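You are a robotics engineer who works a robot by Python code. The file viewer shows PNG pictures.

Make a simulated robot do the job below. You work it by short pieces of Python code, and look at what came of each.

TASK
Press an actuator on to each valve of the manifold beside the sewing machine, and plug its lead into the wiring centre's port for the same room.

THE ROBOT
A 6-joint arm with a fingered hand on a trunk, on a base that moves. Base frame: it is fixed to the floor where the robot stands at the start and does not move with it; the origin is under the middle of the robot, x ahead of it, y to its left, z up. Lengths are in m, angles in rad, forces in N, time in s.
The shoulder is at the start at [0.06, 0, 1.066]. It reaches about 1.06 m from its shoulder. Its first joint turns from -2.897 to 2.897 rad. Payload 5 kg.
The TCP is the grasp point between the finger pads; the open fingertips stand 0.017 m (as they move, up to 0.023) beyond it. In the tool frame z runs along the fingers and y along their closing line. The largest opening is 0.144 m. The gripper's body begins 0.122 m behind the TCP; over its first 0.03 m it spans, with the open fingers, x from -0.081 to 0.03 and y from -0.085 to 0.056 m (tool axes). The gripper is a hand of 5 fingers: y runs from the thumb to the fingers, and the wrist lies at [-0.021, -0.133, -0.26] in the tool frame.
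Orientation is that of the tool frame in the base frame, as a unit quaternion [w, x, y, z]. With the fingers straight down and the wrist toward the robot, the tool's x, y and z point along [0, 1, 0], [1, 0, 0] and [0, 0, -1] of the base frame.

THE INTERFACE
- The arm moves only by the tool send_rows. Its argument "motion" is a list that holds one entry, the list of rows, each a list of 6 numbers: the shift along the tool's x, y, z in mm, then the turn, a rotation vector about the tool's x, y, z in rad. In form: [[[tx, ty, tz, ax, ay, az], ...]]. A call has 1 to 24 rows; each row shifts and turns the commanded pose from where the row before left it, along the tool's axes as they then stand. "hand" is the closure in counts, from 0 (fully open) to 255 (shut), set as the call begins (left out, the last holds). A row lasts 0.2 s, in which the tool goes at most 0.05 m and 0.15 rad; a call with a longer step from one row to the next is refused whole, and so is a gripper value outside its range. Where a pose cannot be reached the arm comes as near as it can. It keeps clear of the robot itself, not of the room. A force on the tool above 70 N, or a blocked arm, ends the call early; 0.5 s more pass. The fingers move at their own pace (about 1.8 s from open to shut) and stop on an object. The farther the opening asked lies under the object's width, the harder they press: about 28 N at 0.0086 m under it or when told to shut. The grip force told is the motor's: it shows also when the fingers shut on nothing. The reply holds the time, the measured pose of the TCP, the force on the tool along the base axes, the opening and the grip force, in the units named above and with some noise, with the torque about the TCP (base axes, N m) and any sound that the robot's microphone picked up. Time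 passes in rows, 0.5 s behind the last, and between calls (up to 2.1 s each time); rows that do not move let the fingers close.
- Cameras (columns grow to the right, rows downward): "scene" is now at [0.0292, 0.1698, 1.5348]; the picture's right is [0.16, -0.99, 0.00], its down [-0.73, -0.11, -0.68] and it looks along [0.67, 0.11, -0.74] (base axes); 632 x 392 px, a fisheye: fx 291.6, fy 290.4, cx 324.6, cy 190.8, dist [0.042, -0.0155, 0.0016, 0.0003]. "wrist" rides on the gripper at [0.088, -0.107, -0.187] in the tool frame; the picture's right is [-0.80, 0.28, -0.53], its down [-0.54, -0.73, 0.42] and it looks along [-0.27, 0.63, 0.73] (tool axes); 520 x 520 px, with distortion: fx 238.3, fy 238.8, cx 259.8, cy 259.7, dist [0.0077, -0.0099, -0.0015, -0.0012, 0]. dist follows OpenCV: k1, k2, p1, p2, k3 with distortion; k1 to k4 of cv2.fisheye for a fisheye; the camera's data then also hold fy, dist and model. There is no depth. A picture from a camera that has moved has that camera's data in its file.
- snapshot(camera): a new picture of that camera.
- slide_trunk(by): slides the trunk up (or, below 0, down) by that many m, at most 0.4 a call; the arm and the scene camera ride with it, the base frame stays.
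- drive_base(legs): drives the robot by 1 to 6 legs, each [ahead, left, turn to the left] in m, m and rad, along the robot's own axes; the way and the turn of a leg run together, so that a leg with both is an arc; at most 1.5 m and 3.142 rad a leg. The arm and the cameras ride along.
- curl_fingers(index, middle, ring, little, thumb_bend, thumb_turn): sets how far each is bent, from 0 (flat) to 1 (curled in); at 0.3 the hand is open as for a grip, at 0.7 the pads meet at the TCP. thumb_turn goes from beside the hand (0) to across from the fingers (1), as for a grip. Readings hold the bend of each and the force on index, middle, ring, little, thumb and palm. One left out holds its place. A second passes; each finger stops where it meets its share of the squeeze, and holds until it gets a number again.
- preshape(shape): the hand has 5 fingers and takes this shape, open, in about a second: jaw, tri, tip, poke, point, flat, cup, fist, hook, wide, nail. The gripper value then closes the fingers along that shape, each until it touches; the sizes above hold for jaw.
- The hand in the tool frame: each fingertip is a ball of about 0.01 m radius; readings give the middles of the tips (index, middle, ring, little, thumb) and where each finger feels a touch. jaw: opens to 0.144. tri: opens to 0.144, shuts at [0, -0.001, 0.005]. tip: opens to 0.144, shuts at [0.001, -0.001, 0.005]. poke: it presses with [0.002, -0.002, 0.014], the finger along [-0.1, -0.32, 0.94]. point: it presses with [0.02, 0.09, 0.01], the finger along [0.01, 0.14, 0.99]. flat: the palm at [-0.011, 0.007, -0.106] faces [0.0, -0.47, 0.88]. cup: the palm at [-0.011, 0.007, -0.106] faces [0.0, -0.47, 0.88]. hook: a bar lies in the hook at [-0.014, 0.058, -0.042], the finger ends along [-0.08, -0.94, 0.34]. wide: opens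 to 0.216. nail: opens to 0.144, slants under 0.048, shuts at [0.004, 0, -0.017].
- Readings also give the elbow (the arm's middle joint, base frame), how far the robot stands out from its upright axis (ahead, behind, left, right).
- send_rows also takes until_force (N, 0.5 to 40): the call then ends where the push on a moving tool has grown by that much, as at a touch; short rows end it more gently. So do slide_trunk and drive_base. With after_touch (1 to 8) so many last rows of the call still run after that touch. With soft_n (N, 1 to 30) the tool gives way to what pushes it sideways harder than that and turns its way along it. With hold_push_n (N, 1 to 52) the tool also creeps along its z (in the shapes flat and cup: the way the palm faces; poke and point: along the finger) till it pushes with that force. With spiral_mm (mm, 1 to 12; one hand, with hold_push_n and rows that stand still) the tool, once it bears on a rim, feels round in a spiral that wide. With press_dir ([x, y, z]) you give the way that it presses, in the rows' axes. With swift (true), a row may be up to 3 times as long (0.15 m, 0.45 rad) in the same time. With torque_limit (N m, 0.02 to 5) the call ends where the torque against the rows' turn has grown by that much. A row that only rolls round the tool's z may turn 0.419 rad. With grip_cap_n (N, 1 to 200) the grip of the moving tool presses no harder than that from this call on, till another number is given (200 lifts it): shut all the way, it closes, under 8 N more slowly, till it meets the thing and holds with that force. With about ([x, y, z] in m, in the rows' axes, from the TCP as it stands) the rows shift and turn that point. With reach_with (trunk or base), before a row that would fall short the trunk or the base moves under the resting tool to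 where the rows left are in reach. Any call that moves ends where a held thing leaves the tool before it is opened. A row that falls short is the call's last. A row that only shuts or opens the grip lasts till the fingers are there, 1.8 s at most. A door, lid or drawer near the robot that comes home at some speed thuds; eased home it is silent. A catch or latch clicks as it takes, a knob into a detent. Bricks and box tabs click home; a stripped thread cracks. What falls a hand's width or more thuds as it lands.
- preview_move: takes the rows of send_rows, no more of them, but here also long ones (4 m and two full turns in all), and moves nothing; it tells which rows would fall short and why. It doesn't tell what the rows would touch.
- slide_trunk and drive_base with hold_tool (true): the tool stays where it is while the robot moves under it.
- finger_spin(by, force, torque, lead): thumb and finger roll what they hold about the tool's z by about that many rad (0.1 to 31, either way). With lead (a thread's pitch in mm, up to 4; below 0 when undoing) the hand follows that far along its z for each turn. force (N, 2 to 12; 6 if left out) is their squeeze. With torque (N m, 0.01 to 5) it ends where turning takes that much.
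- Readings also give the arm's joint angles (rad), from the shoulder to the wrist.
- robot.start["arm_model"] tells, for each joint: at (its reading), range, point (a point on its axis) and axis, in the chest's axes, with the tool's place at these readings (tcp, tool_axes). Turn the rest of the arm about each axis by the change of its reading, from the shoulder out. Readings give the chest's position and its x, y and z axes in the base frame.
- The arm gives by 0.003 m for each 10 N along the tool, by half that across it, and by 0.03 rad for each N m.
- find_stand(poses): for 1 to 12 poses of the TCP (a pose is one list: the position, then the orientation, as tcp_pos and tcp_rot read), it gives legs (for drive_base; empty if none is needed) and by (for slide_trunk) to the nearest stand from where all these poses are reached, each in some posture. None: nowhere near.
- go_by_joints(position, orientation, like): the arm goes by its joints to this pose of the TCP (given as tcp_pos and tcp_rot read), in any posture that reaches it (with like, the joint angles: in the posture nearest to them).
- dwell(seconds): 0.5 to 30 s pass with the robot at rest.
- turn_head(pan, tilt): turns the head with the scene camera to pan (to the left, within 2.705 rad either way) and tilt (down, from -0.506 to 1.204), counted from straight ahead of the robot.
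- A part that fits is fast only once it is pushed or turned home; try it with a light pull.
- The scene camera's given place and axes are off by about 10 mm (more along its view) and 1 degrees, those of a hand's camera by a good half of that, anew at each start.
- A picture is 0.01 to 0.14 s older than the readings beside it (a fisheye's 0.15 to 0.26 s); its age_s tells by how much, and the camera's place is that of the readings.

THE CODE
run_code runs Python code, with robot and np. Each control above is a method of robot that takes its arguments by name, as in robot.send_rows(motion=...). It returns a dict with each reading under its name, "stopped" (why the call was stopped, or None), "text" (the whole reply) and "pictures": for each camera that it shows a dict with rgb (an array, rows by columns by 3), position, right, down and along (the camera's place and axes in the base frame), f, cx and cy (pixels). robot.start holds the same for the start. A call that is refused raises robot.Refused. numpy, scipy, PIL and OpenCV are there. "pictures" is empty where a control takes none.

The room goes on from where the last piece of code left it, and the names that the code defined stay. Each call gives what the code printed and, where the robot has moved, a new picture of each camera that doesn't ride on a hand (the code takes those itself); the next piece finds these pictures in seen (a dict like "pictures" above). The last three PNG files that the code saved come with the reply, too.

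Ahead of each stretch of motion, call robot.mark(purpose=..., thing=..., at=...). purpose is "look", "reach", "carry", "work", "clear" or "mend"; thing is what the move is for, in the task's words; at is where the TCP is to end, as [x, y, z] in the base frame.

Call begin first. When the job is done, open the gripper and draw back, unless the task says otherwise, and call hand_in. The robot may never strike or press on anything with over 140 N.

Request:
begin()

```text
The code runs in /workdir/runs/start0.
t: 0.0
tcp_pos: [0.5146, -0.1561, 1.1918]
tcp_rot: [0.0, 0.707, 0.707, 0.0]
wrist_force: [-0.2, 0.4, 0.6]
torque: [0.0, -0.04, 0.0]
width: 0.1438
finger_force: 0.1
shape: jaw
bend: [0.3, 0.3, 0.3, 0.3, 0.3, 0.97]
finger forces: [0.1, 0.0, 0.1, 0.0, 0.0, 0.0]
fingertips: [[0.0084, 0.0817, 0.0049], [-0.0158, 0.0813, 0.0053], [-0.0393, 0.0827, -0.0001], [-0.061, 0.0798, -0.026], [0.0003, -0.0829, 0.004]]
joint angles: [0.503, -0.232, 0.0, 1.819, 0.03, 1.175, -0.929]
elbow: [0.0244, 0.0225, 1.419]
trunk travel left (down, up): [-0.475, 0.115]
robot x, y, heading: [0.0029, 0.0012, -0.002]
stands out: [0.623, 0.319, 0.319, 0.319]
chest position: [-0.0003, 0.0007, 1.0648]
chest axes: [[1.0, 0.0, -0.0004], [0.0, 1.0, -0.0001], [0.0004, 0.0001, 1.0]]
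head pan, tilt: [0.155, 0.826]
at 0 s; pictures: scene
```

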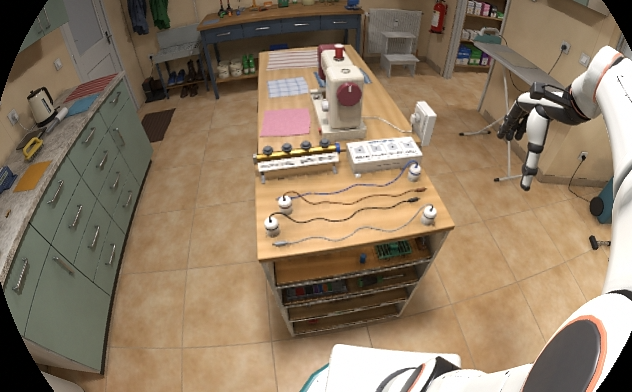

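```python
import numpy as np, cv2
from PIL import Image
print(robot.start.keys())
for k,v in robot.start.items():
    if k not in('pictures',): print(k, v)
p=robot.start['pictures']['scene']
print({k:v for k,v in p.items() if k!='rgb'})
im=Image.fromarray(p['rgb'])
im.crop((240,120,470,270)).resize((1380,900),Image.LANCZOS).save('a.png')
```

```text
dict_keys(['stopped', 'text', 't', 'tcp_pos', 'tcp_rot', 'wrist_force', 'torque', 'width', 'finger_force', 'shape', 'bend', 'finger forces', 'fingertips', 'joint angles', 'elbow', 'trunk travel left (down, up)', 'robot x, y, heading', 'stands out', 'chest position', 'chest axes', 'head pan, tilt', 'pictures', 'arm_model'])
stopped None
text t: 0.0
tcp_pos: [0.5146, -0.1561, 1.1918]
tcp_rot: [0.0, 0.707, 0.707, 0.0]
wrist_force: [-0.2, 0.4, 0.6]
torque: [0.0, -0.04, 0.0]
width: 0.1438
finger_force: 0.1
shape: jaw
bend: [0.3, 0.3, 0.3, 0.3, 0.3, 0.97]
finger forces: [0.1, 0.0, 0.1, 0.0, 0.0, 0.0]
fingertips: [[0.0084, 0.0817, 0.0049], [-0.0158, 0.0813, 0.0053], [-0.0393, 0.0827, -0.0001], [-0.061, 0.0798, -0.026], [0.0003, -0.0829, 0.004]]
joint angles: [0.503, -0.232, 0.0, 1.819, 0.03, 1.175, -0.929]
elbow: [0.0244, 0.0225, 1.419]
trunk travel left (down, up): [-0.475, 0.115]
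robot x, y, heading: [0.0029, 0.0012, -0.002]
stands out: [0.623, 0.319, 0.319, 0.319]
chest position: [-0.0003, 0.0007, 1.0648]
chest axes: [[1.0, 0.0, -0.0004], [0.0, 1.0, -0.0001], [0.0004, 0.0001, 1.0]]
head pan, tilt: [0.155, 0.826]
t 0.0
tcp_pos [0.5146, -0.1561, 1.1918]
tcp_rot [0.0, 0.707, 0.707, 0.0]
wrist_force [-0.2, 0.4, 0.6]
torque [0.0, -0.04, 0.0]
width 0.1438
finger_force 0.1
shape jaw
bend [0.3, 0.3, 0.3, 0.3, 0.3, 0.97]
finger forces [0.1, 0.0, 0.1, 0.0, 0.0, 0.0]
fingertips [[0.0084, 0.0817, 0.0049], [-0.0158, 0.0813, 0.0053], [-0.0393, 0.0827, -0.0001], [-0.061, 0.0798, -0.026], [0.0003, -0.0829, 0.004]]
joint angles [0.503, -0.232, 0.0, 1.819, 0.03, 1.175, -0.929]
elbow [0.0244, 0.0225, 1.419]
trunk travel left (down, up) [-0.475, 0.115]
robot x, y, heading [0.0029, 0.0012, -0.002]
stands out [0.623, 0.319, 0.319, 0.319]
chest position [-0.0003, 0.0007, 1.0648]
chest axes [[1.0, 0.0, -0.0004], [0.0, 1.0, -0.0001], [0.0004, 0.0001, 1.0]]
head pan, tilt [0.155, 0.826]
arm_model {'at': [0.50178, -0.233, 0.0, 1.81828, 0.02932, 1.17513, -0.92921], 'range': [[-2.86234, 2.86234], [-1.46608, 2.05949], [0.0, 0.0], [0.03491, 2.56563], [-2.86234, 2.86234], [-2.86234, 2.86234], [-3.00197, 3.00197]], 'point': [[0.0596, -0.0001, -0.1714], [0.0596, -0.0001, 0.0003], [0.0381, 0.0117, 0.1035], [0.0212, 0.0209, 0.3535], [0.1368, -0.0426, 0.3907], [0.3814, -0.1767, 0.3867], [0.4235, -0.1767, 0.3309]], 'axis': [[0.0004, 0.0001, -1.0], [0.481, 0.8767, 0.0003], [0.0, 0.0, 0.0], [0.481, 0.8767, 0.0003], [0.8766, -0.4809, -0.0143], [0.8551, 0.5181, 0.0184], [0.6021, 0.0, -0.7984]], 'slides': [False, False, False, False, False, False, False], 'tcp': [0.5148, -0.1554, 0.1266], 'tool_axes': [[0.0001, 1.0, 0.0001], [1.0, -0.0001, 0.0004], [0.0004, 0.0001, -1.0]]}
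{'position': array([0.0292, 0.1698, 1.5348]), 'right': array([ 0.1552, -0.9879,  0.    ]), 'down': array([-0.7262, -0.1141, -0.678 ]), 'along': array([ 0.6697,  0.1052, -0.7351]), 'f': 291.6, 'cx': 324.6, 'cy': 190.8, 'fy': 290.4, 'dist': array([ 0.042 , -0.0155,  0.0016,  0.0003]), 'model': 'fisheye', 'age_s': 0.205}
at 0 s; pictures: a.png
```

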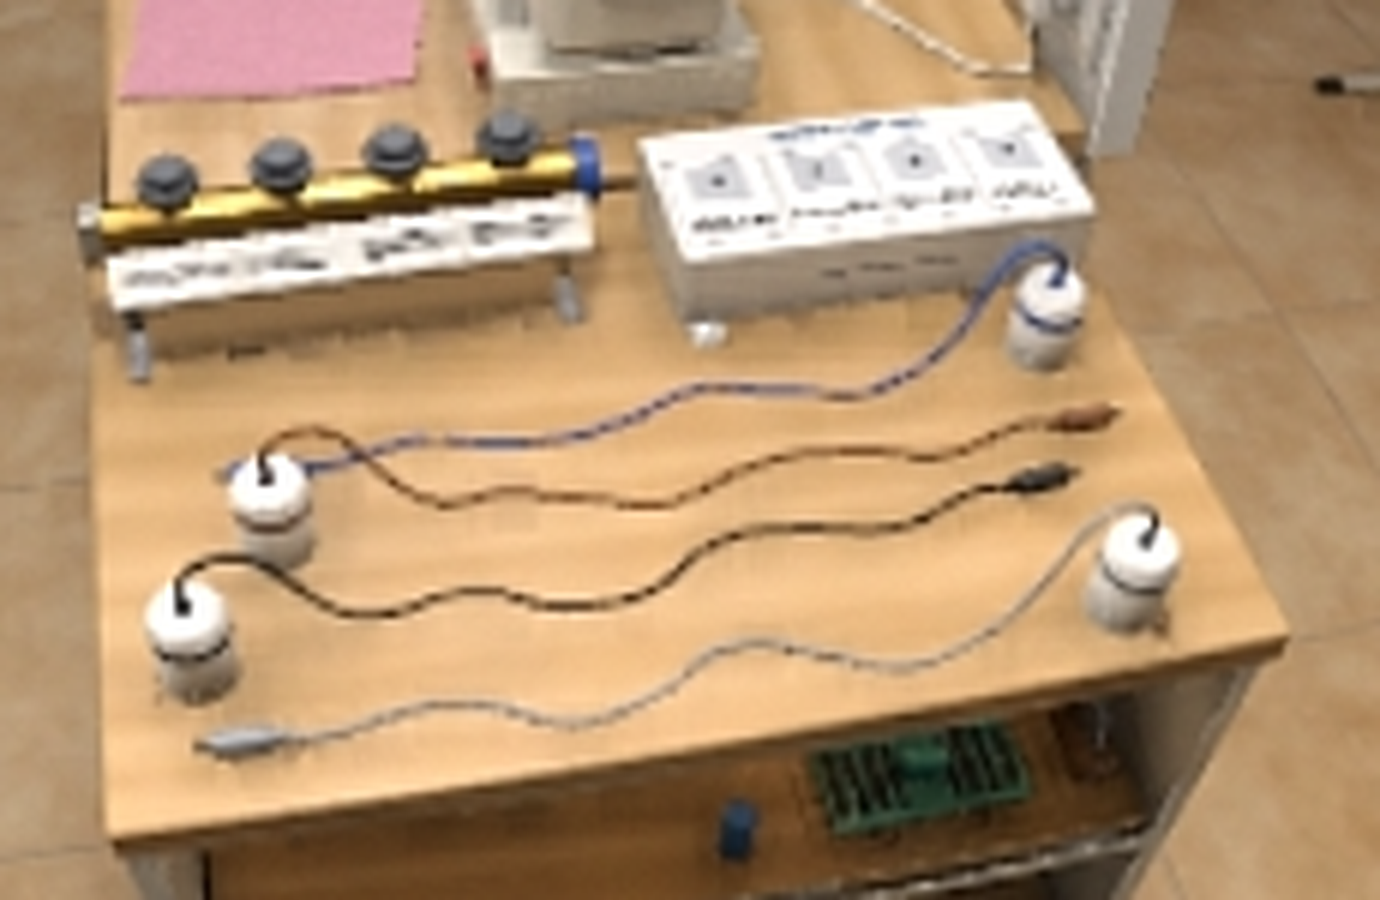

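```python
from scipy.spatial.transform import Rotation as Rot
def q2R(q): return Rot.from_quat([q[1],q[2],q[3],q[0]]).as_matrix()
def R2q(R):
    x,y,z,w=Rot.from_matrix(R).as_quat(); return [w,x,y,z]
def camR(p): 
    M=np.array([p['right'],p['down'],p['along']]).T
    u,s,vt=np.linalg.svd(M); return u@vt
def Kof(p): return np.array([[p['f'],0,p['cx']],[0,p.get('fy',p['f']),p['cy']],[0,0,1.]])
def ray(p,uv):
    pts=np.array(uv,float).reshape(-1,1,2)
    if p.get('model')=='fisheye': n=cv2.fisheye.undistortPoints(pts,Kof(p),np.array(p['dist'],float))
    else: n=cv2.undistortPoints(pts,Kof(p),np.array(p['dist'],float))
    n=n.reshape(-1,2); d=np.c_[n,np.ones(len(n))]@camR(p).T
    d/=np.linalg.norm(d,axis=1,keepdims=True)
    return d if len(d)>1 else d[0]
def proj(p,X):
    X=np.array(X,float).reshape(-1,3); Xc=(X-p['position'])@camR(p)
    if p.get('model')=='fisheye': uv,_=cv2.fisheye.projectPoints(Xc.reshape(-1,1,3),np.zeros(3),np.zeros(3),Kof(p),np.array(p['dist'],float))
    else: uv,_=cv2.projectPoints(Xc,np.zeros(3),np.zeros(3),Kof(p),np.array(p['dist'],float))
    uv=uv.reshape(-1,2); return uv if len(uv)>1 else uv[0]
def onz(p,uv,z):
    d=ray(p,uv); o=np.array(p['position'])
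    if d.ndim==1: return o+d*(z-o[2])/d[2]
    return o+d*((z-o[2])/d[:,2])[:,None]
def tri(obs):
    A=np.zeros((3,3));b=np.zeros(3)
    for p,uv in obs:
        d=ray(p,uv);M=np.eye(3)-np.outer(d,d);A+=M;b+=M@p['position']
    X=np.linalg.solve(A,b)
    return X,[np.round(proj(p,X)-uv,1) for p,uv in obs]
def crop(p,box,s,name,grid=True):
    rgb=p['rgb'] if isinstance(p,dict) else p
    im=Image.fromarray(np.clip(rgb,0,255).astype(np.uint8)).crop(box)
    im=im.resize((int(im.width*s),int(im.height*s)),Image.BICUBIC)
    if grid:
        from PIL import ImageDraw
        d=ImageDraw.Draw(im)
        step=10 if s>=5 else 20 if s>=2.5 else 50
        for x in range((box[0]//step+1)*step,box[2],step):
            X=(x-box[0]+.5)*s; d.line([X,0,X,8],fill=(255,0,0)); d.text((X+2,8),str(x),fill=(255,0,0))
        for y in range((box[1]//step+1)*step,box[3],step):
            Y=(y-box[1]+.5)*s; d.line([0,Y,8,Y],fill=(255,0,0)); d.text((10,Y-4),str(y),fill=(255,0,0))
    im.save(name)
def snap(cam,n=1):
    rs=[robot.snapshot(camera=cam) for i in range(n)]
    p=dict(rs[-1]['pictures'][cam])
    if n>1:
        p['rgb']=np.mean([r['pictures'][cam]['rgb'] for r in rs],axis=0).round().astype(np.uint8)
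    return p
r=robot.snapshot(camera='wrist'); print(r['text'])
w0=r['pictures']['wrist']; print({k:v for k,v in w0.items() if k!='rgb'})
crop(w0,(0,0,520,520),2,'w.png')
s0=snap('scene',8)
crop(s0,(240,120,470,270),6,'a.png')
```

```text
taken
{'position': array([ 0.4085, -0.0676,  1.3791]), 'right': array([ 0.2835, -0.7963,  0.5344]), 'down': array([-0.7259, -0.5424, -0.423 ]), 'along': array([ 0.6267, -0.268 , -0.7317]), 'f': 238.3, 'cx': 259.8, 'cy': 259.7, 'fy': 238.8, 'dist': array([ 0.0077, -0.0099, -0.0015, -0.0012,  0.    ]), 'model': 'radial', 'age_s': 0.048}
at 0 s; pictures: w.png, a.png
```

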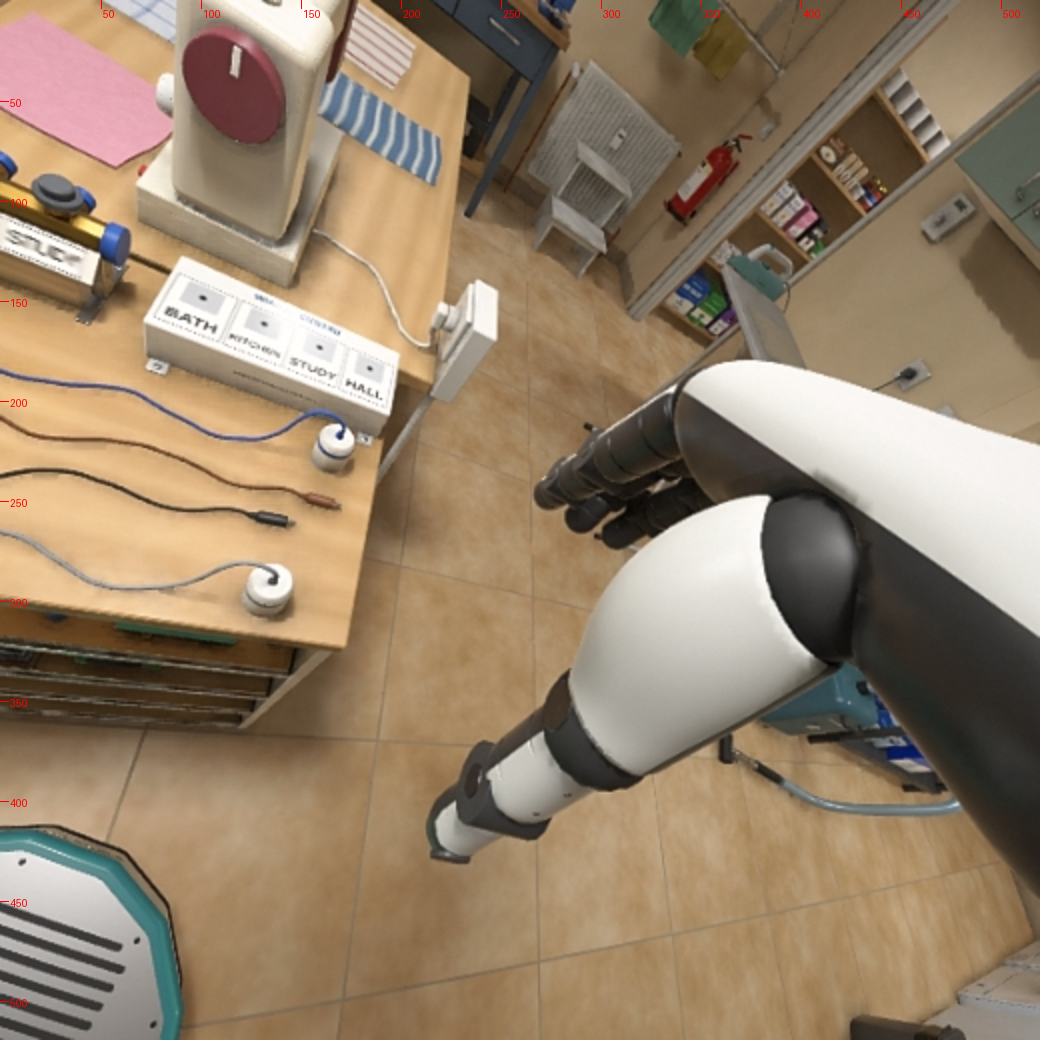

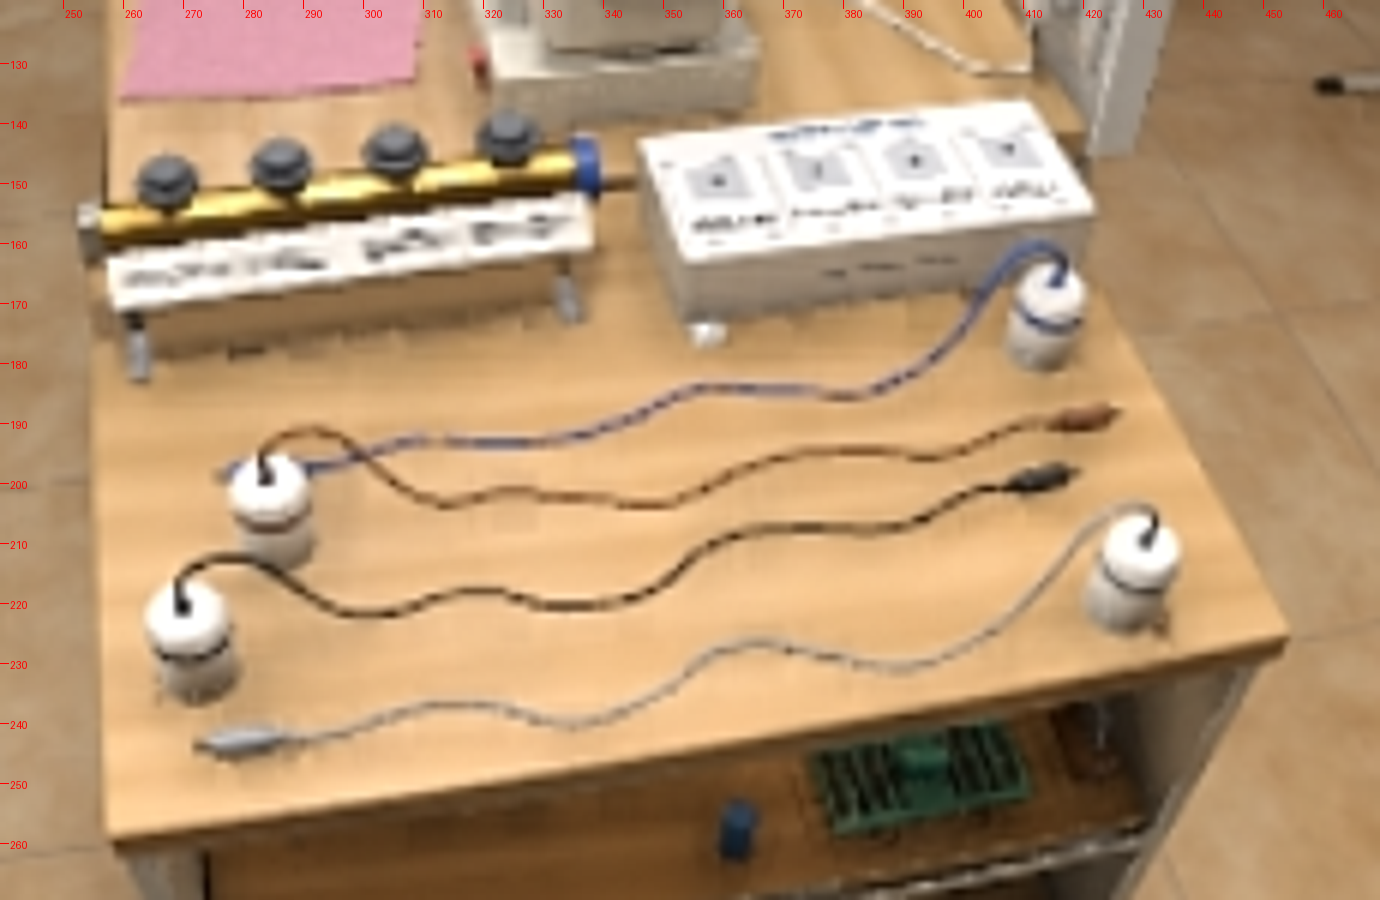

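```python
w0=snap('wrist',6)
crop(w0,(0,70,210,210),6.5,'w.png')
crop(w0,(60,190,210,340),7,'w2.png')
crop(s0,(250,130,350,190),13,'a.png')
```

```text
at 0 s; pictures: w.png, w2.png, a.png
```

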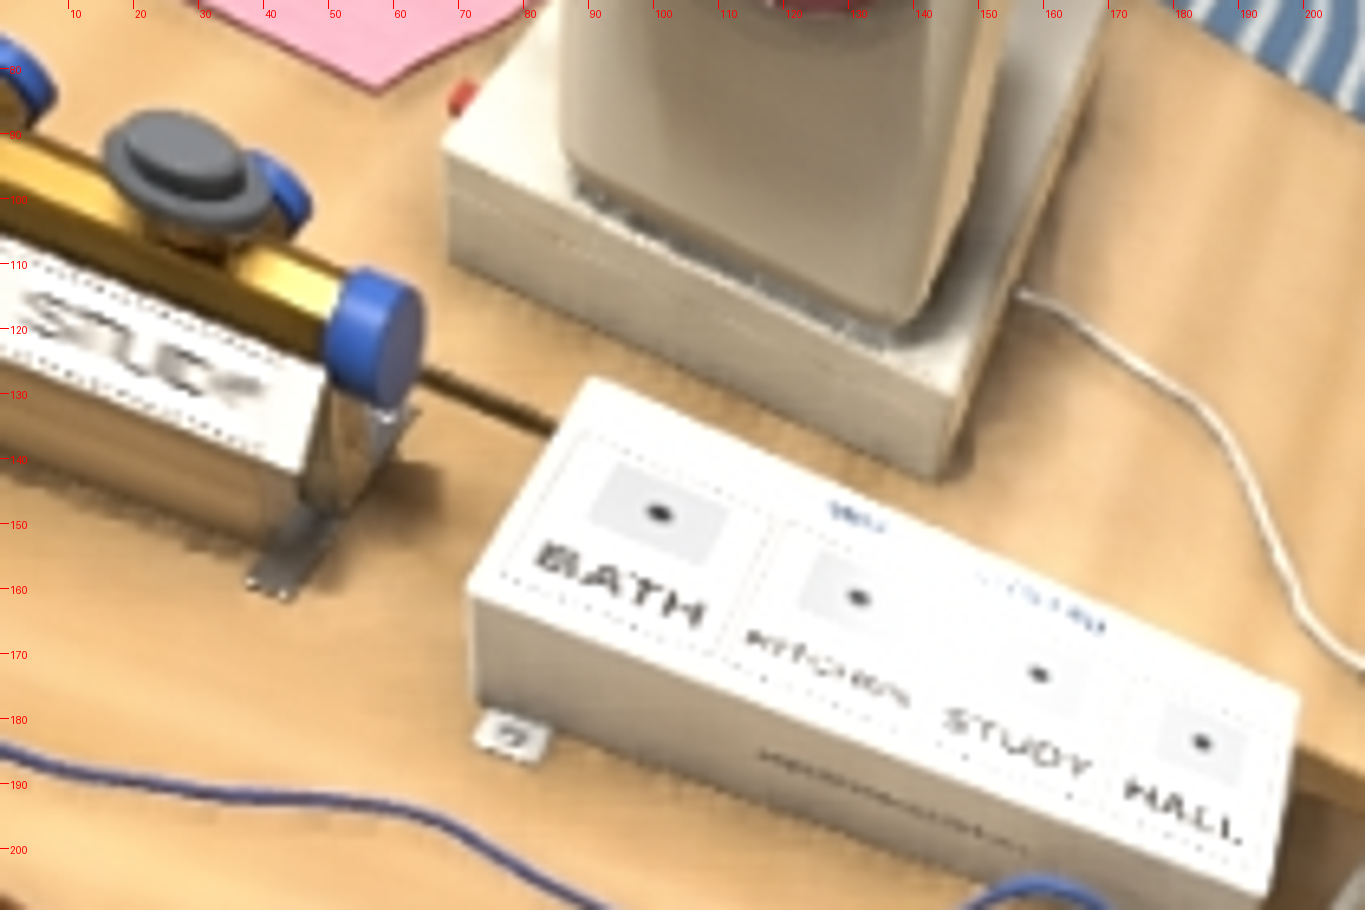

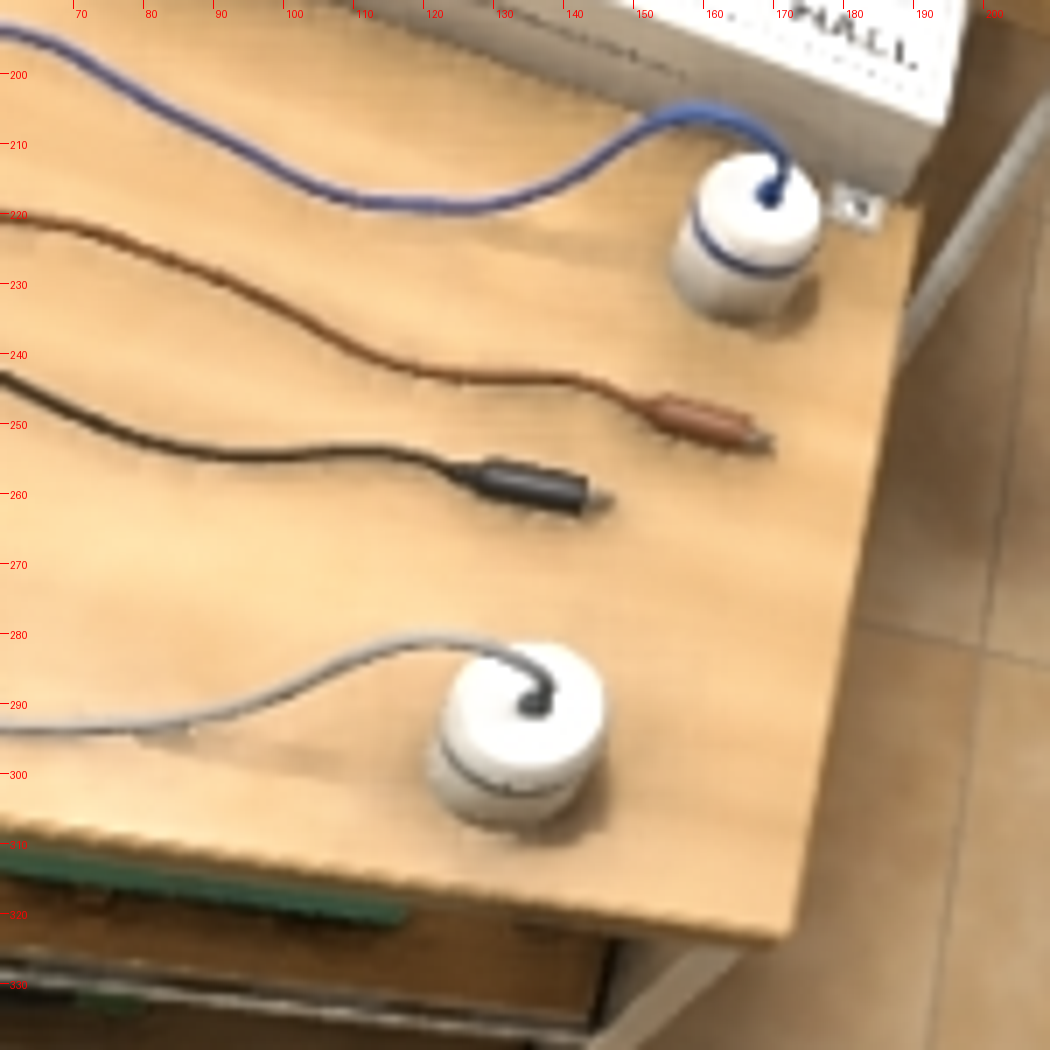

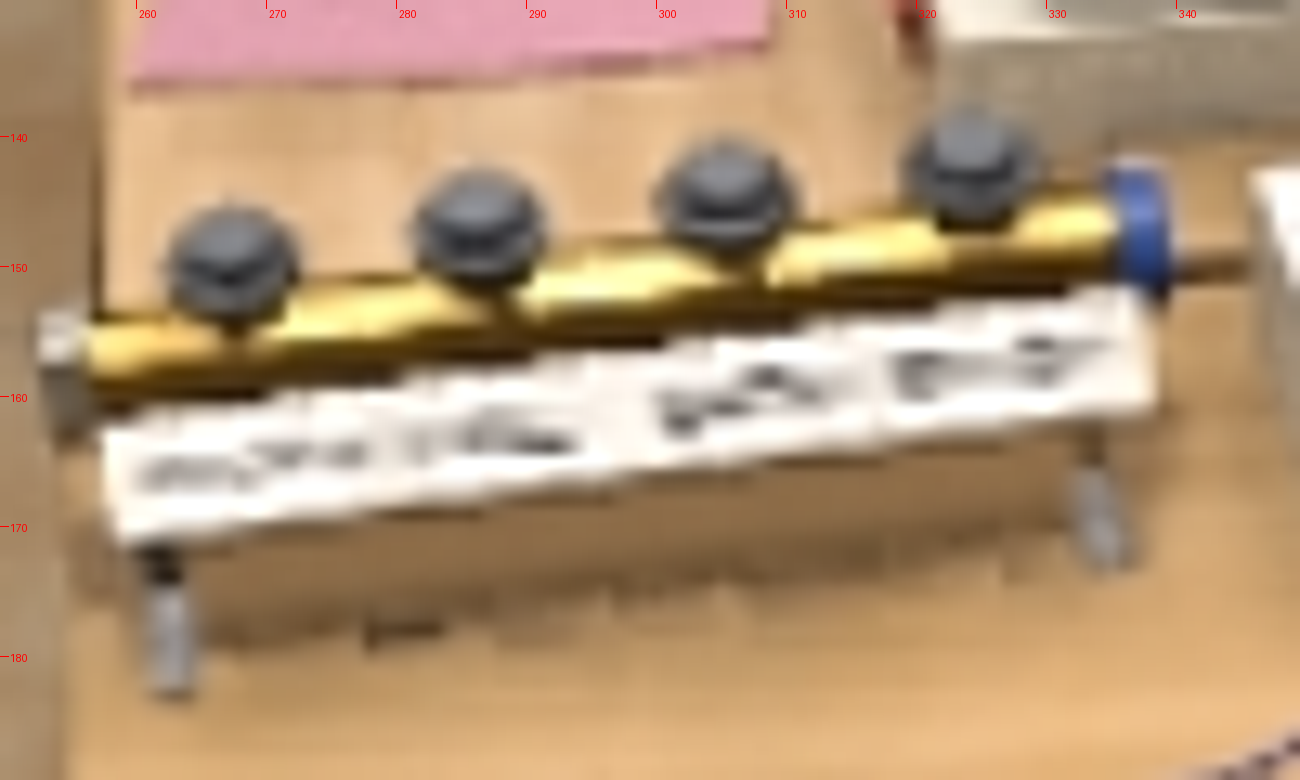

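```python
def S(x,y): return (240+x/6-.5,120+y/6-.5)
def W1(x,y): return (x/6.5-.5,70+y/6.5-.5)
def W2(x,y): return (60+x/7-.5,190+y/7-.5)
pairs={'pBATH':(S(718,180),W1(659,513)),'pKIT':(S(818,169),W1(858,597)),'pSTUDY':(S(914,160),W1(1038,674)),'pHALL':(S(1009,148),W1(1202,742)),
'boxFL':(S(686,262),W1(467,590)),'boxBL':(S(638,141),W1(592,376)),'boxBR':(S(1028,100),W1(1300,693)),'boxFR':(S(1097,212),W1(1266,897)),
'v4':(S(508,128),W1(183,148)),'tablecorner':(S(1288,634),W2(792,933)),'blueTop':(S(1057,281),W2(769,196)),'greyTop':(S(1146,540),W2(533,706)),
'brownTip':(S(1122,412),W2(775,447)),'blackTip':(S(1081,472),W2(614,503)),'blackRear':(S(1008,486),W2(478,476)),'tab':(S(708,333),W1(512,737)),'pink':(S(414,78),W1(377,93))}
for k,(a,b) in pairs.items():
    X,e=tri([(s0,a),(w0,b)]); print(k,X.round(4),e)
```

```text
pBATH [0.7776 0.1762 0.9429] [array([-0.7, -2.5]), array([-0.3,  4.5])]
pKIT [0.7956 0.1224 0.9439] [array([-0.8, -2.5]), array([-0.4,  4.2])]
pSTUDY [0.8144 0.0689 0.9434] [array([-0.8, -2.5]), array([-0.4,  4.1])]
pHALL [0.8302 0.0149 0.9475] [array([-0.8, -2.4]), array([-0.4,  3.7])]
boxFL [0.717  0.1889 0.9359] [array([-1. , -2.9]), array([-0.1,  5.5])]
boxBL [0.8117 0.2229 0.9387] [array([-0.7, -2.7]), array([-0.5,  4.9])]
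boxBR [8.792e-01 7.000e-04 9.489e-01] [array([-0.7, -2.6]), array([-0.7,  3.9])]
boxFR [ 0.7955 -0.0342  0.9372] [array([-1.1, -2.5]), array([-0.1,  4. ])]
v4 [0.7468 0.2859 0.9893] [array([-0.6, -3. ]), array([-0.4,  6.1])]
tablecorner [ 0.5688 -0.1339  0.8616] [array([-2. , -1.6]), array([1.5, 3.5])]
blueTop [ 0.7332 -0.0067  0.9361] [array([-1.3, -2.4]), array([0.2, 4.1])]
greyTop [ 0.5679 -0.0412  0.9241] [array([-1.9, -2.1]), array([1.2, 4.3])]
brownTip [ 0.6893 -0.0495  0.8872] [array([-1.6, -2.1]), array([0.7, 3.8])]
blackTip [ 0.6441 -0.0231  0.8866] [array([-1.9, -2.5]), array([0.9, 4.6])]
blackRear [0.6354 0.0128 0.8776] [array([-1.6, -2.1]), array([0.7, 4. ])]
tab [0.7137 0.1738 0.8892] [array([-1.1, -2.7]), array([0.1, 4.8])]
pink [0.9054 0.3699 0.897 ] [array([-0.4, -2. ]), array([-0.4,  3.7])]
at 0 s; pictures: none, as the robot has not moved
```

```python
rs=[robot.snapshot(camera='wrist') for i in range(5)]
print(rs[0].keys())
for r in rs:
    p=r['pictures']['wrist']; print(p['position'],p['along'],p['right'],p['rgb'].mean())
R0=q2R(robot.start['tcp_rot']);t0=np.array(robot.start['tcp_pos'])
tips=np.array(robot.start['fingertips'])@R0.T+t0
print(proj(w0,tips),proj(s0,tips))
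crop(w0,(200,200,360,440),4.5,'w.png')
crop(s0,(480,70,600,200),8,'a.png')
```

```text
dict_keys(['stopped', 'text', 'taken', 'pictures'])
[ 0.4085 -0.0676  1.3791] [ 0.6267 -0.268  -0.7317] [ 0.2835 -0.7963  0.5344] 119.5626775147929
[ 0.4085 -0.0676  1.3791] [ 0.6267 -0.268  -0.7317] [ 0.2835 -0.7963  0.5344] 142.21901627218935
[ 0.4085 -0.0676  1.3791] [ 0.6267 -0.268  -0.7317] [ 0.2835 -0.7963  0.5344] 143.30559418145955
[ 0.4085 -0.0676  1.3791] [ 0.6267 -0.268  -0.7317] [ 0.2835 -0.7963  0.5344] 130.35080498027614
[ 0.4085 -0.0676  1.3791] [ 0.6267 -0.268  -0.7317] [ 0.2835 -0.7963  0.5344] 133.75707716962523
[[271.98276159 249.82305735]
 [287.46146145 261.37477507]
 [305.23999024 269.13437753]
 [333.98766641 272.16439461]
 [225.67090719 409.56017111]] [[496.28405278 131.31615321]
 [505.05160565 133.18533964]
 [513.99457115 132.64749542]
 [525.98950213 126.18755185]
 [521.32858196 180.6527749 ]]
at 0 s; pictures: w.png, a.png
```

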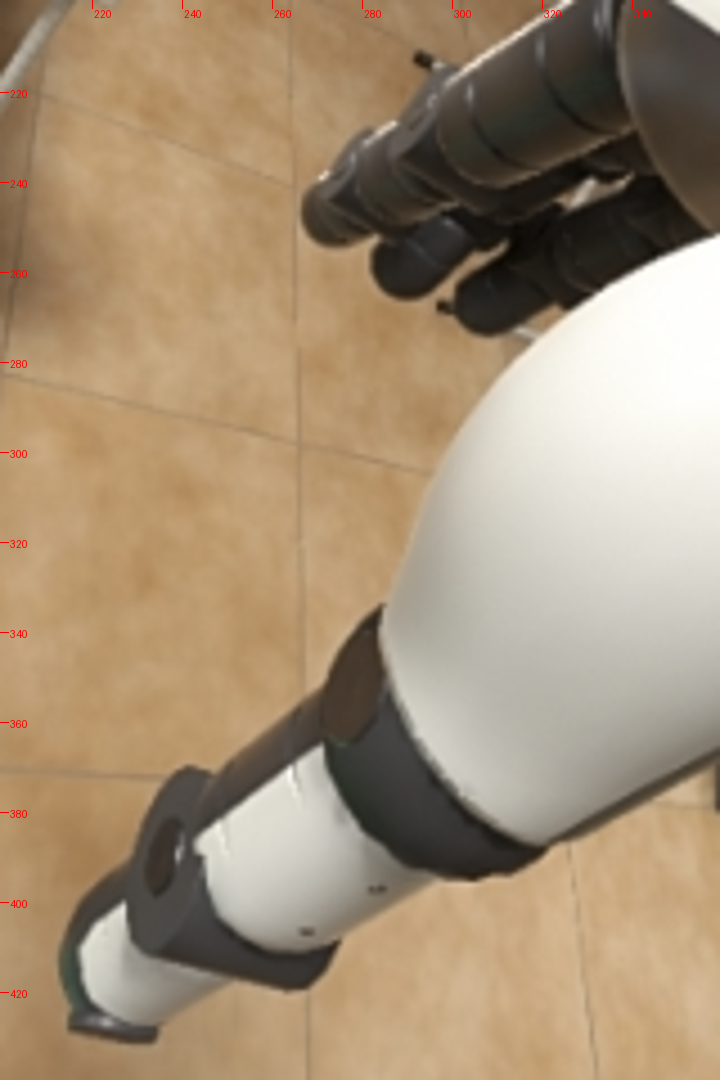

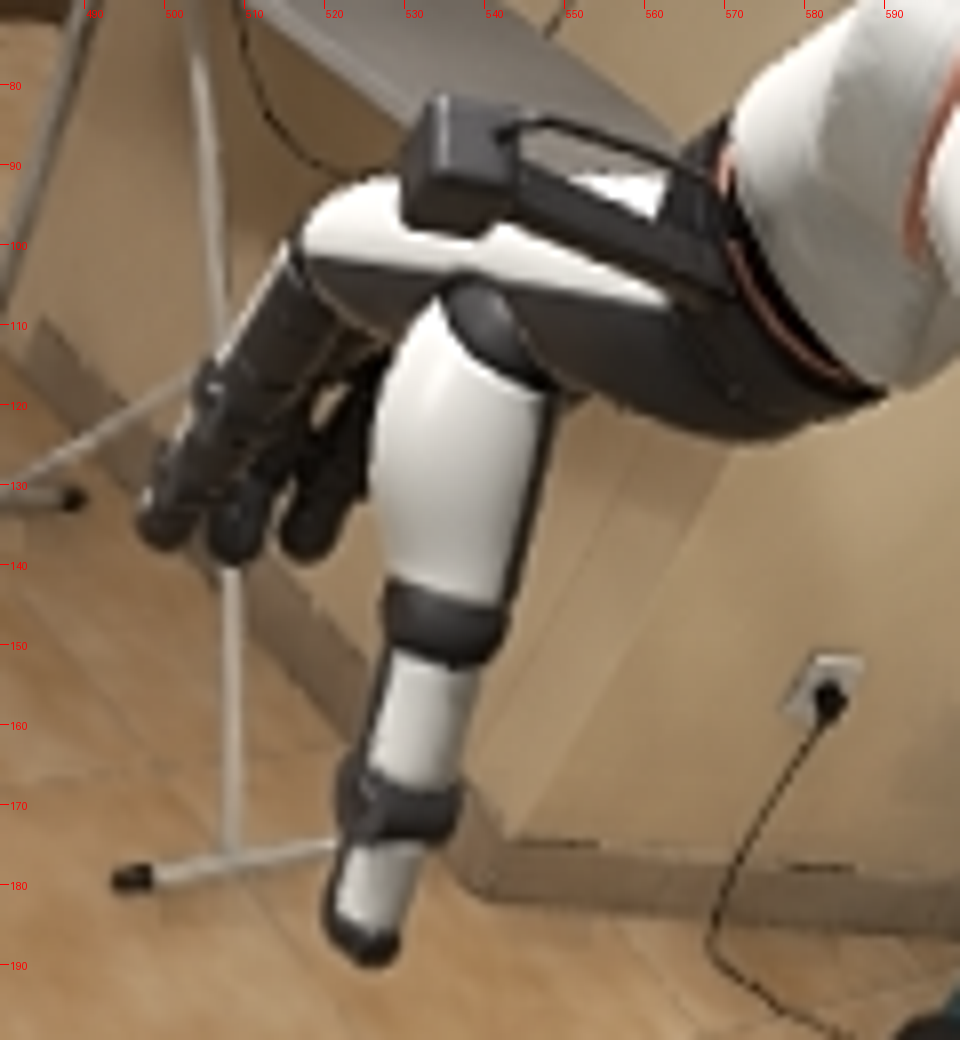

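```python
from scipy.optimize import least_squares
CAL={'scene':np.zeros(6),'wrist':np.zeros(6)}
def kind(p): return 'scene' if p.get('model')=='fisheye' else 'wrist'
def corr(p,c=None):
    if c is None: c=CAL[kind(p)]
    R=camR(p); q=dict(p)
    R2=R@Rot.from_rotvec(c[3:]).as_matrix()
    q['position']=np.array(p['position'])+R@c[:3]
    q['right'],q['down'],q['along']=R2.T
    return q
V={'s0':s0,'w0':w0}
OBS=[]  # (point, view, uv, sigma)
for k,(a,b) in pairs.items():
    sg=0.4 if k[0]=='p' and k!='pink' else 0.8
    OBS+= [(k,'s0',a,sg),(k,'w0',b,sg)]
FIX=[('w0',tips[0],(273.5,247),1.5),('w0',tips[1],(289.8,258),1.5),('w0',tips[2],(308,266.5),1.5),
     ('s0',tips[0],(500,135),1),('s0',tips[1],(509,136.5),1),('s0',tips[2],(517.7,136.3),1),('s0',tips[4],(524.5,184),1.5)]
SAMEZ=[['pBATH','pKIT','pSTUDY','pHALL'],['boxFL','boxBL','boxBR','boxFR'],['blueTop','greyTop']]
def BA(verbose=True):
    global P
    names=sorted(n for n in set(o[0] for o in OBS) if sum(o[0]==n for o in OBS)>1); ix={n:i for i,n in enumerate(names)}
    X0=np.array([tri([(corr(V[o[1]]),o[2]) for o in OBS if o[0]==n])[0] for n in names])
    vs=list(V)
    byv={v:[o for o in OBS if o[1]==v and o[0] in ix] for v in vs}
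    def res(x,det=False):
        c={'scene':x[:6],'wrist':x[6:12]}; dv=x[12:12+6*len(vs)].reshape(-1,6); X=x[12+6*len(vs):].reshape(-1,3); r=[];D=[]
        for j,v in enumerate(vs):
            q=corr(V[v],c[kind(V[v])]+dv[j]); os=byv[v]
            if os:
                e=proj(q,X[[ix[o[0]] for o in os]]).reshape(-1,2)-np.array([o[2] for o in os])
                r.append((e/np.array([o[3] for o in os])[:,None]).ravel()); D+=[(v,o[0],ee.round(1)) for o,ee in zip(os,e)]
            for f in FIX:
                if f[0]==v:
                    e=proj(q,f[1])-f[2]; r.append(e/f[3]); D.append((v,'fix',e.round(1)))
        r.append(x[:6]/np.array([.007,.007,.012,.012,.012,.012])); r.append(x[6:12]/np.array([.004,.004,.007,.007,.007,.007]))
        r.append((dv/np.array([.0004]*3+[.0015]*3)).ravel())
        for g in SAMEZ:
            z=X[[ix[n] for n in g if n in ix],2]
            if len(z)>1: r.append((z-z.mean())/.0004)
        return D if det else np.concatenate(r)
    x0=np.r_[CAL['scene'],CAL['wrist'],np.zeros(6*len(vs)),X0.ravel()]
    s=least_squares(res,x0,x_scale=.01,loss='soft_l1',f_scale=2)
    CAL['scene']=s.x[:6];CAL['wrist']=s.x[6:12]
    X=s.x[12+6*len(vs):].reshape(-1,3); P={n:X[ix[n]] for n in names}
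    C=np.linalg.inv(s.jac.T@s.jac); sd=np.sqrt(np.diag(C))
    print('cost',s.cost,len(s.fun)); print({k:v.round(4) for k,v in CAL.items()},sd[:12].round(4))
    if verbose:
        for n in names: print(n,P[n].round(4),(sd[12+6*len(vs)+3*ix[n]:][:3]*1000).round(1))
    print([d for d in res(s.x,True) if np.abs(d[2]).max()>1.2])
BA()
def topview(p,z,name,x0=.5,x1=1.05,y0=-.2,y1=.55,res=.0006):
    q=corr(p); xs=np.arange(x1,x0,-res); ys=np.arange(y1,y0,-res)
    G=np.stack(np.meshgrid(xs,ys,indexing='ij'),-1).reshape(-1,2)
    uv=proj(q,np.c_[G,np.full(len(G),z)]).reshape(len(xs),len(ys),2).astype(np.float32)
    im=cv2.remap(p['rgb'],uv[...,0],uv[...,1],cv2.INTER_CUBIC)
    im=np.ascontiguousarray(im)
    for x in np.arange(np.ceil(x0/.05)*.05,x1,.05):
        r_=int((x1-x)/res); cv2.putText(im,'%.2f'%x,(2,r_),0,.4,(255,0,0))
        for y in np.arange(np.ceil(y0/.05)*.05,y1,.05):
            c_=int((y1-y)/res); cv2.drawMarker(im,(c_,r_),(0,0,255),0,6); cv2.putText(im,'%.2f'%y,(c_,12),0,.4,(255,0,0))
    Image.fromarray(im).save(name)
topview(s0,P['tablecorner'][2],'a.png')
```

```text
cost 3.7760397783575366 116
{'scene': array([-0.0026, -0.0057, -0.0025,  0.0033, -0.0108, -0.0004]), 'wrist': array([-0.0022,  0.0031,  0.0025, -0.0009,  0.    , -0.001 ])} [0.0058 0.0047 0.0085 0.0066 0.0072 0.0067 0.0021 0.0019 0.0057 0.0056
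 0.0062 0.006 ]
blackRear [0.6407 0.0181 0.8727] [ 8.6  3.3 13.1]
blackTip [ 0.6495 -0.0176  0.8825] [ 8.8  3.2 13. ]
blueTop [ 0.7455 -0.0013  0.9249] [10.1  3.2 10.9]
boxBL [0.829  0.2352 0.9257] [13.4  6.9 12.5]
boxBR [0.9107 0.0069 0.9257] [15.3  3.6 12.5]
boxFL [0.729  0.1989 0.9257] [10.9  6.  12.5]
boxFR [ 0.8102 -0.0293  0.9257] [12.8  3.3 12.5]
brownTip [ 0.6951 -0.0444  0.8824] [10.2  3.3 13.6]
greyTop [ 0.57   -0.0363  0.9249] [ 6.6  2.9 10.9]
pBATH [0.7931 0.1867 0.9301] [12.1  5.6 12.1]
pHALL [0.8522 0.0213 0.9301] [13.4  3.2 12.1]
pKIT [0.8127 0.1316 0.9301] [12.5  4.6 12.1]
pSTUDY [0.8317 0.0765 0.9301] [12.9  3.7 12.1]
pink [0.928  0.3885 0.8795] [18.2 11.8 15.9]
tab [0.7251 0.1834 0.8781] [11.2  5.9 13.9]
tablecorner [ 0.5691 -0.1275  0.8662] [ 6.9  4.  12.8]
v4 [0.7611 0.2993 0.9788] [11.9  8.2 11.6]
[]
at 0 s; pictures: a.png
```

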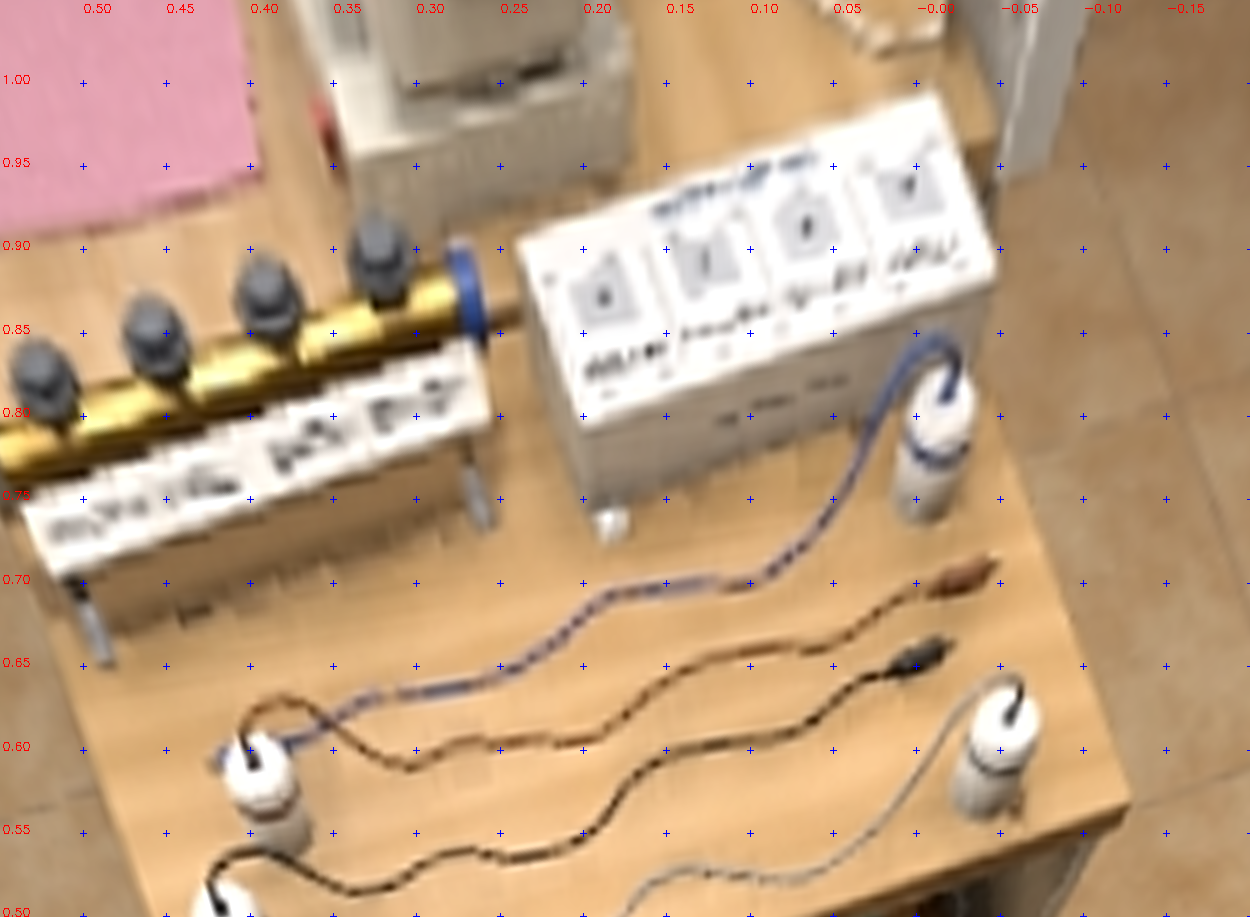

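```python
ang=np.radians(19.7); U=np.array([np.sin(ang),-np.cos(ang),0]); Vv=np.array([np.cos(ang),np.sin(ang),0]); Z=np.array([0,0,1.])
def tb(X): X=np.array(X); return np.stack([X@U,X@Vv,X@Z],-1).round(4)
def bt(u,v,z): return u*U+v*Vv+z*Z
q=corr(s0)
for n,uv,z in [('v1',S(167,172),.979),('v2',S(281,155),.979),('v3',S(395,142),.979),('v4',S(508,128),.979),('brownA',S(266,478),.925),('blackA',S(182,606),.925),('blueA',S(1057,281),.925),('greyA',S(1146,540),.925),
  ('cornerL',S(108,838),.872),('cornerR',S(1288,634),.872),('greyTip',S(194,746),.878),('greyRear',S(288,738),.878),('blueTip',S(218,473),.878),('brownTip',S(1122,412),.878),('blackTip',S(1081,472),.878),('sewFL',S(497,128),.872),('sewFR',S(752,112),.872)]:
    X=onz(q,uv,z); print(n,X.round(3),tb(X))
for n in P: print(n,tb(P[n]))
def Rtool(yaw,tilt=0):
    # fingers down, y (thumb->fingers) heading = yaw; tilt>0 leans z toward tool +x
    y=np.array([np.cos(yaw),np.sin(yaw),0]); z=-Z; x=np.cross(y,z)
    return np.array([x,y,z]).T@Rot.from_rotvec([0,tilt,0]).as_matrix()
def pose(p,R): return list(map(float,p))+list(map(float,R2q(R)))
d=np.radians
tests={'grabL':pose([.46,.41,.91],Rtool(ang)),'v1':pose([.70,.48,1.0],Rtool(ang)),'blue':pose([.745,0,.91],Rtool(ang)),
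 'plugLeft':pose([.43,.35,.88],Rtool(ang,d(28))),'plugRight':pose([.68,-.02,.88],Rtool(ang+np.pi,d(28))),'plugRight2':pose([.68,.12,.88],Rtool(ang+np.pi,d(28)))}
for yw in range(-180,180,30): tests['ins%d'%yw]=pose([.83,.08,.96],Rtool(ang+d(yw),d(28-90)))
for k,v in tests.items():
    r=robot.find_stand(poses=[v]); print(k,r['text'])
```

```text
v1 [0.697 0.467 0.979] [-0.2053  0.8134  0.979 ]
v2 [0.718 0.412 0.979] [-0.1453  0.815   0.979 ]
v3 [0.737 0.355 0.979] [-0.0854  0.8139  0.979 ]
v4 [0.758 0.298 0.979] [-0.0253  0.8144  0.979 ]
brownA [0.544 0.379 0.925] [-0.1732  0.6403  0.925 ]
blackA [0.464 0.397 0.925] [-0.2172  0.5711  0.925 ]
blueA [ 0.747 -0.002  0.925] [0.2534 0.7022 0.925 ]
greyA [ 0.57  -0.036  0.925] [0.2257 0.5242 0.925 ]
cornerL [0.371 0.414 0.872] [-0.2643  0.4888  0.872 ]
cornerR [ 0.565 -0.125  0.872] [0.3078 0.4895 0.872 ]
greyTip [0.422 0.387 0.878] [-0.2219  0.5272  0.878 ]
greyRear [0.433 0.346 0.878] [-0.1792  0.5244  0.878 ]
blueTip [0.583 0.42  0.878] [-0.1989  0.6904  0.878 ]
brownTip [ 0.7   -0.046  0.878] [0.279  0.6438 0.878 ]
blackTip [ 0.652 -0.02   0.878] [0.2386 0.6076 0.878 ]
sewFL [0.896 0.329 0.872] [-0.0079  0.9541  0.872 ]
sewFR [0.939 0.172 0.872] [0.1549 0.9418 0.872 ]
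blackRear [0.1989 0.6093 0.8727]
blackTip [0.2355 0.6056 0.8825]
blueTop [0.2525 0.7014 0.9249]
boxBL [0.058  0.8597 0.9257]
boxBR [0.3005 0.8597 0.9257]
boxFL [0.0585 0.7534 0.9257]
boxFR [0.3007 0.7529 0.9257]
brownTip [0.2761 0.6395 0.8824]
greyTop [0.2263 0.5244 0.9249]
pBATH [0.0916 0.8097 0.9301]
pHALL [0.2672 0.8095 0.9301]
pKIT [0.15   0.8095 0.9301]
pSTUDY [0.2083 0.8088 0.9301]
pink [-0.0529  1.0046  0.8795]
tab [0.0718 0.7445 0.8781]
tablecorner [0.3119 0.4928 0.8662]
v4 [-0.0253  0.8175  0.9788]
grabL legs: []
by: 0.0
v1 legs: [[0.075, 0.075, 0.0]]
by: 0.0
blue legs: []
by: 0.0
plugLeft legs: []
by: 0.0
plugRight legs: [[0.15, 0.0, 0.0]]
by: 0.0
plugRight2 legs: [[0.15, 0.0, 0.0]]
by: 0.0
ins-180 legs: [[0.6, -0.525, 0.0]]
by: 0.0
ins-150 legs: [[0.75, -0.45, 0.0]]
by: 0.0
ins-120 legs: [[0.9, -0.45, 0.0], [0.0, 0.0, 0.262]]
by: 0.0
ins-90 legs: [[0.75, 0.9, 0.0], [0.0, 0.0, -0.262]]
by: 0.0
ins-60 legs: [[0.45, 0.825, 0.0]]
by: 0.0
ins-30 legs: [[0.15, 0.0, 0.0]]
by: 0.0
ins0 legs: []
by: 0.0
ins30 legs: []
by: 0.0
ins60 legs: []
by: 0.0
ins90 legs: []
by: 0.0
ins120 legs: [[0.15, 0.0, 0.0]]
by: 0.0
ins150 legs: [[0.225, -0.15, 0.0]]
by: 0.0
at 0 s; pictures: scene
```

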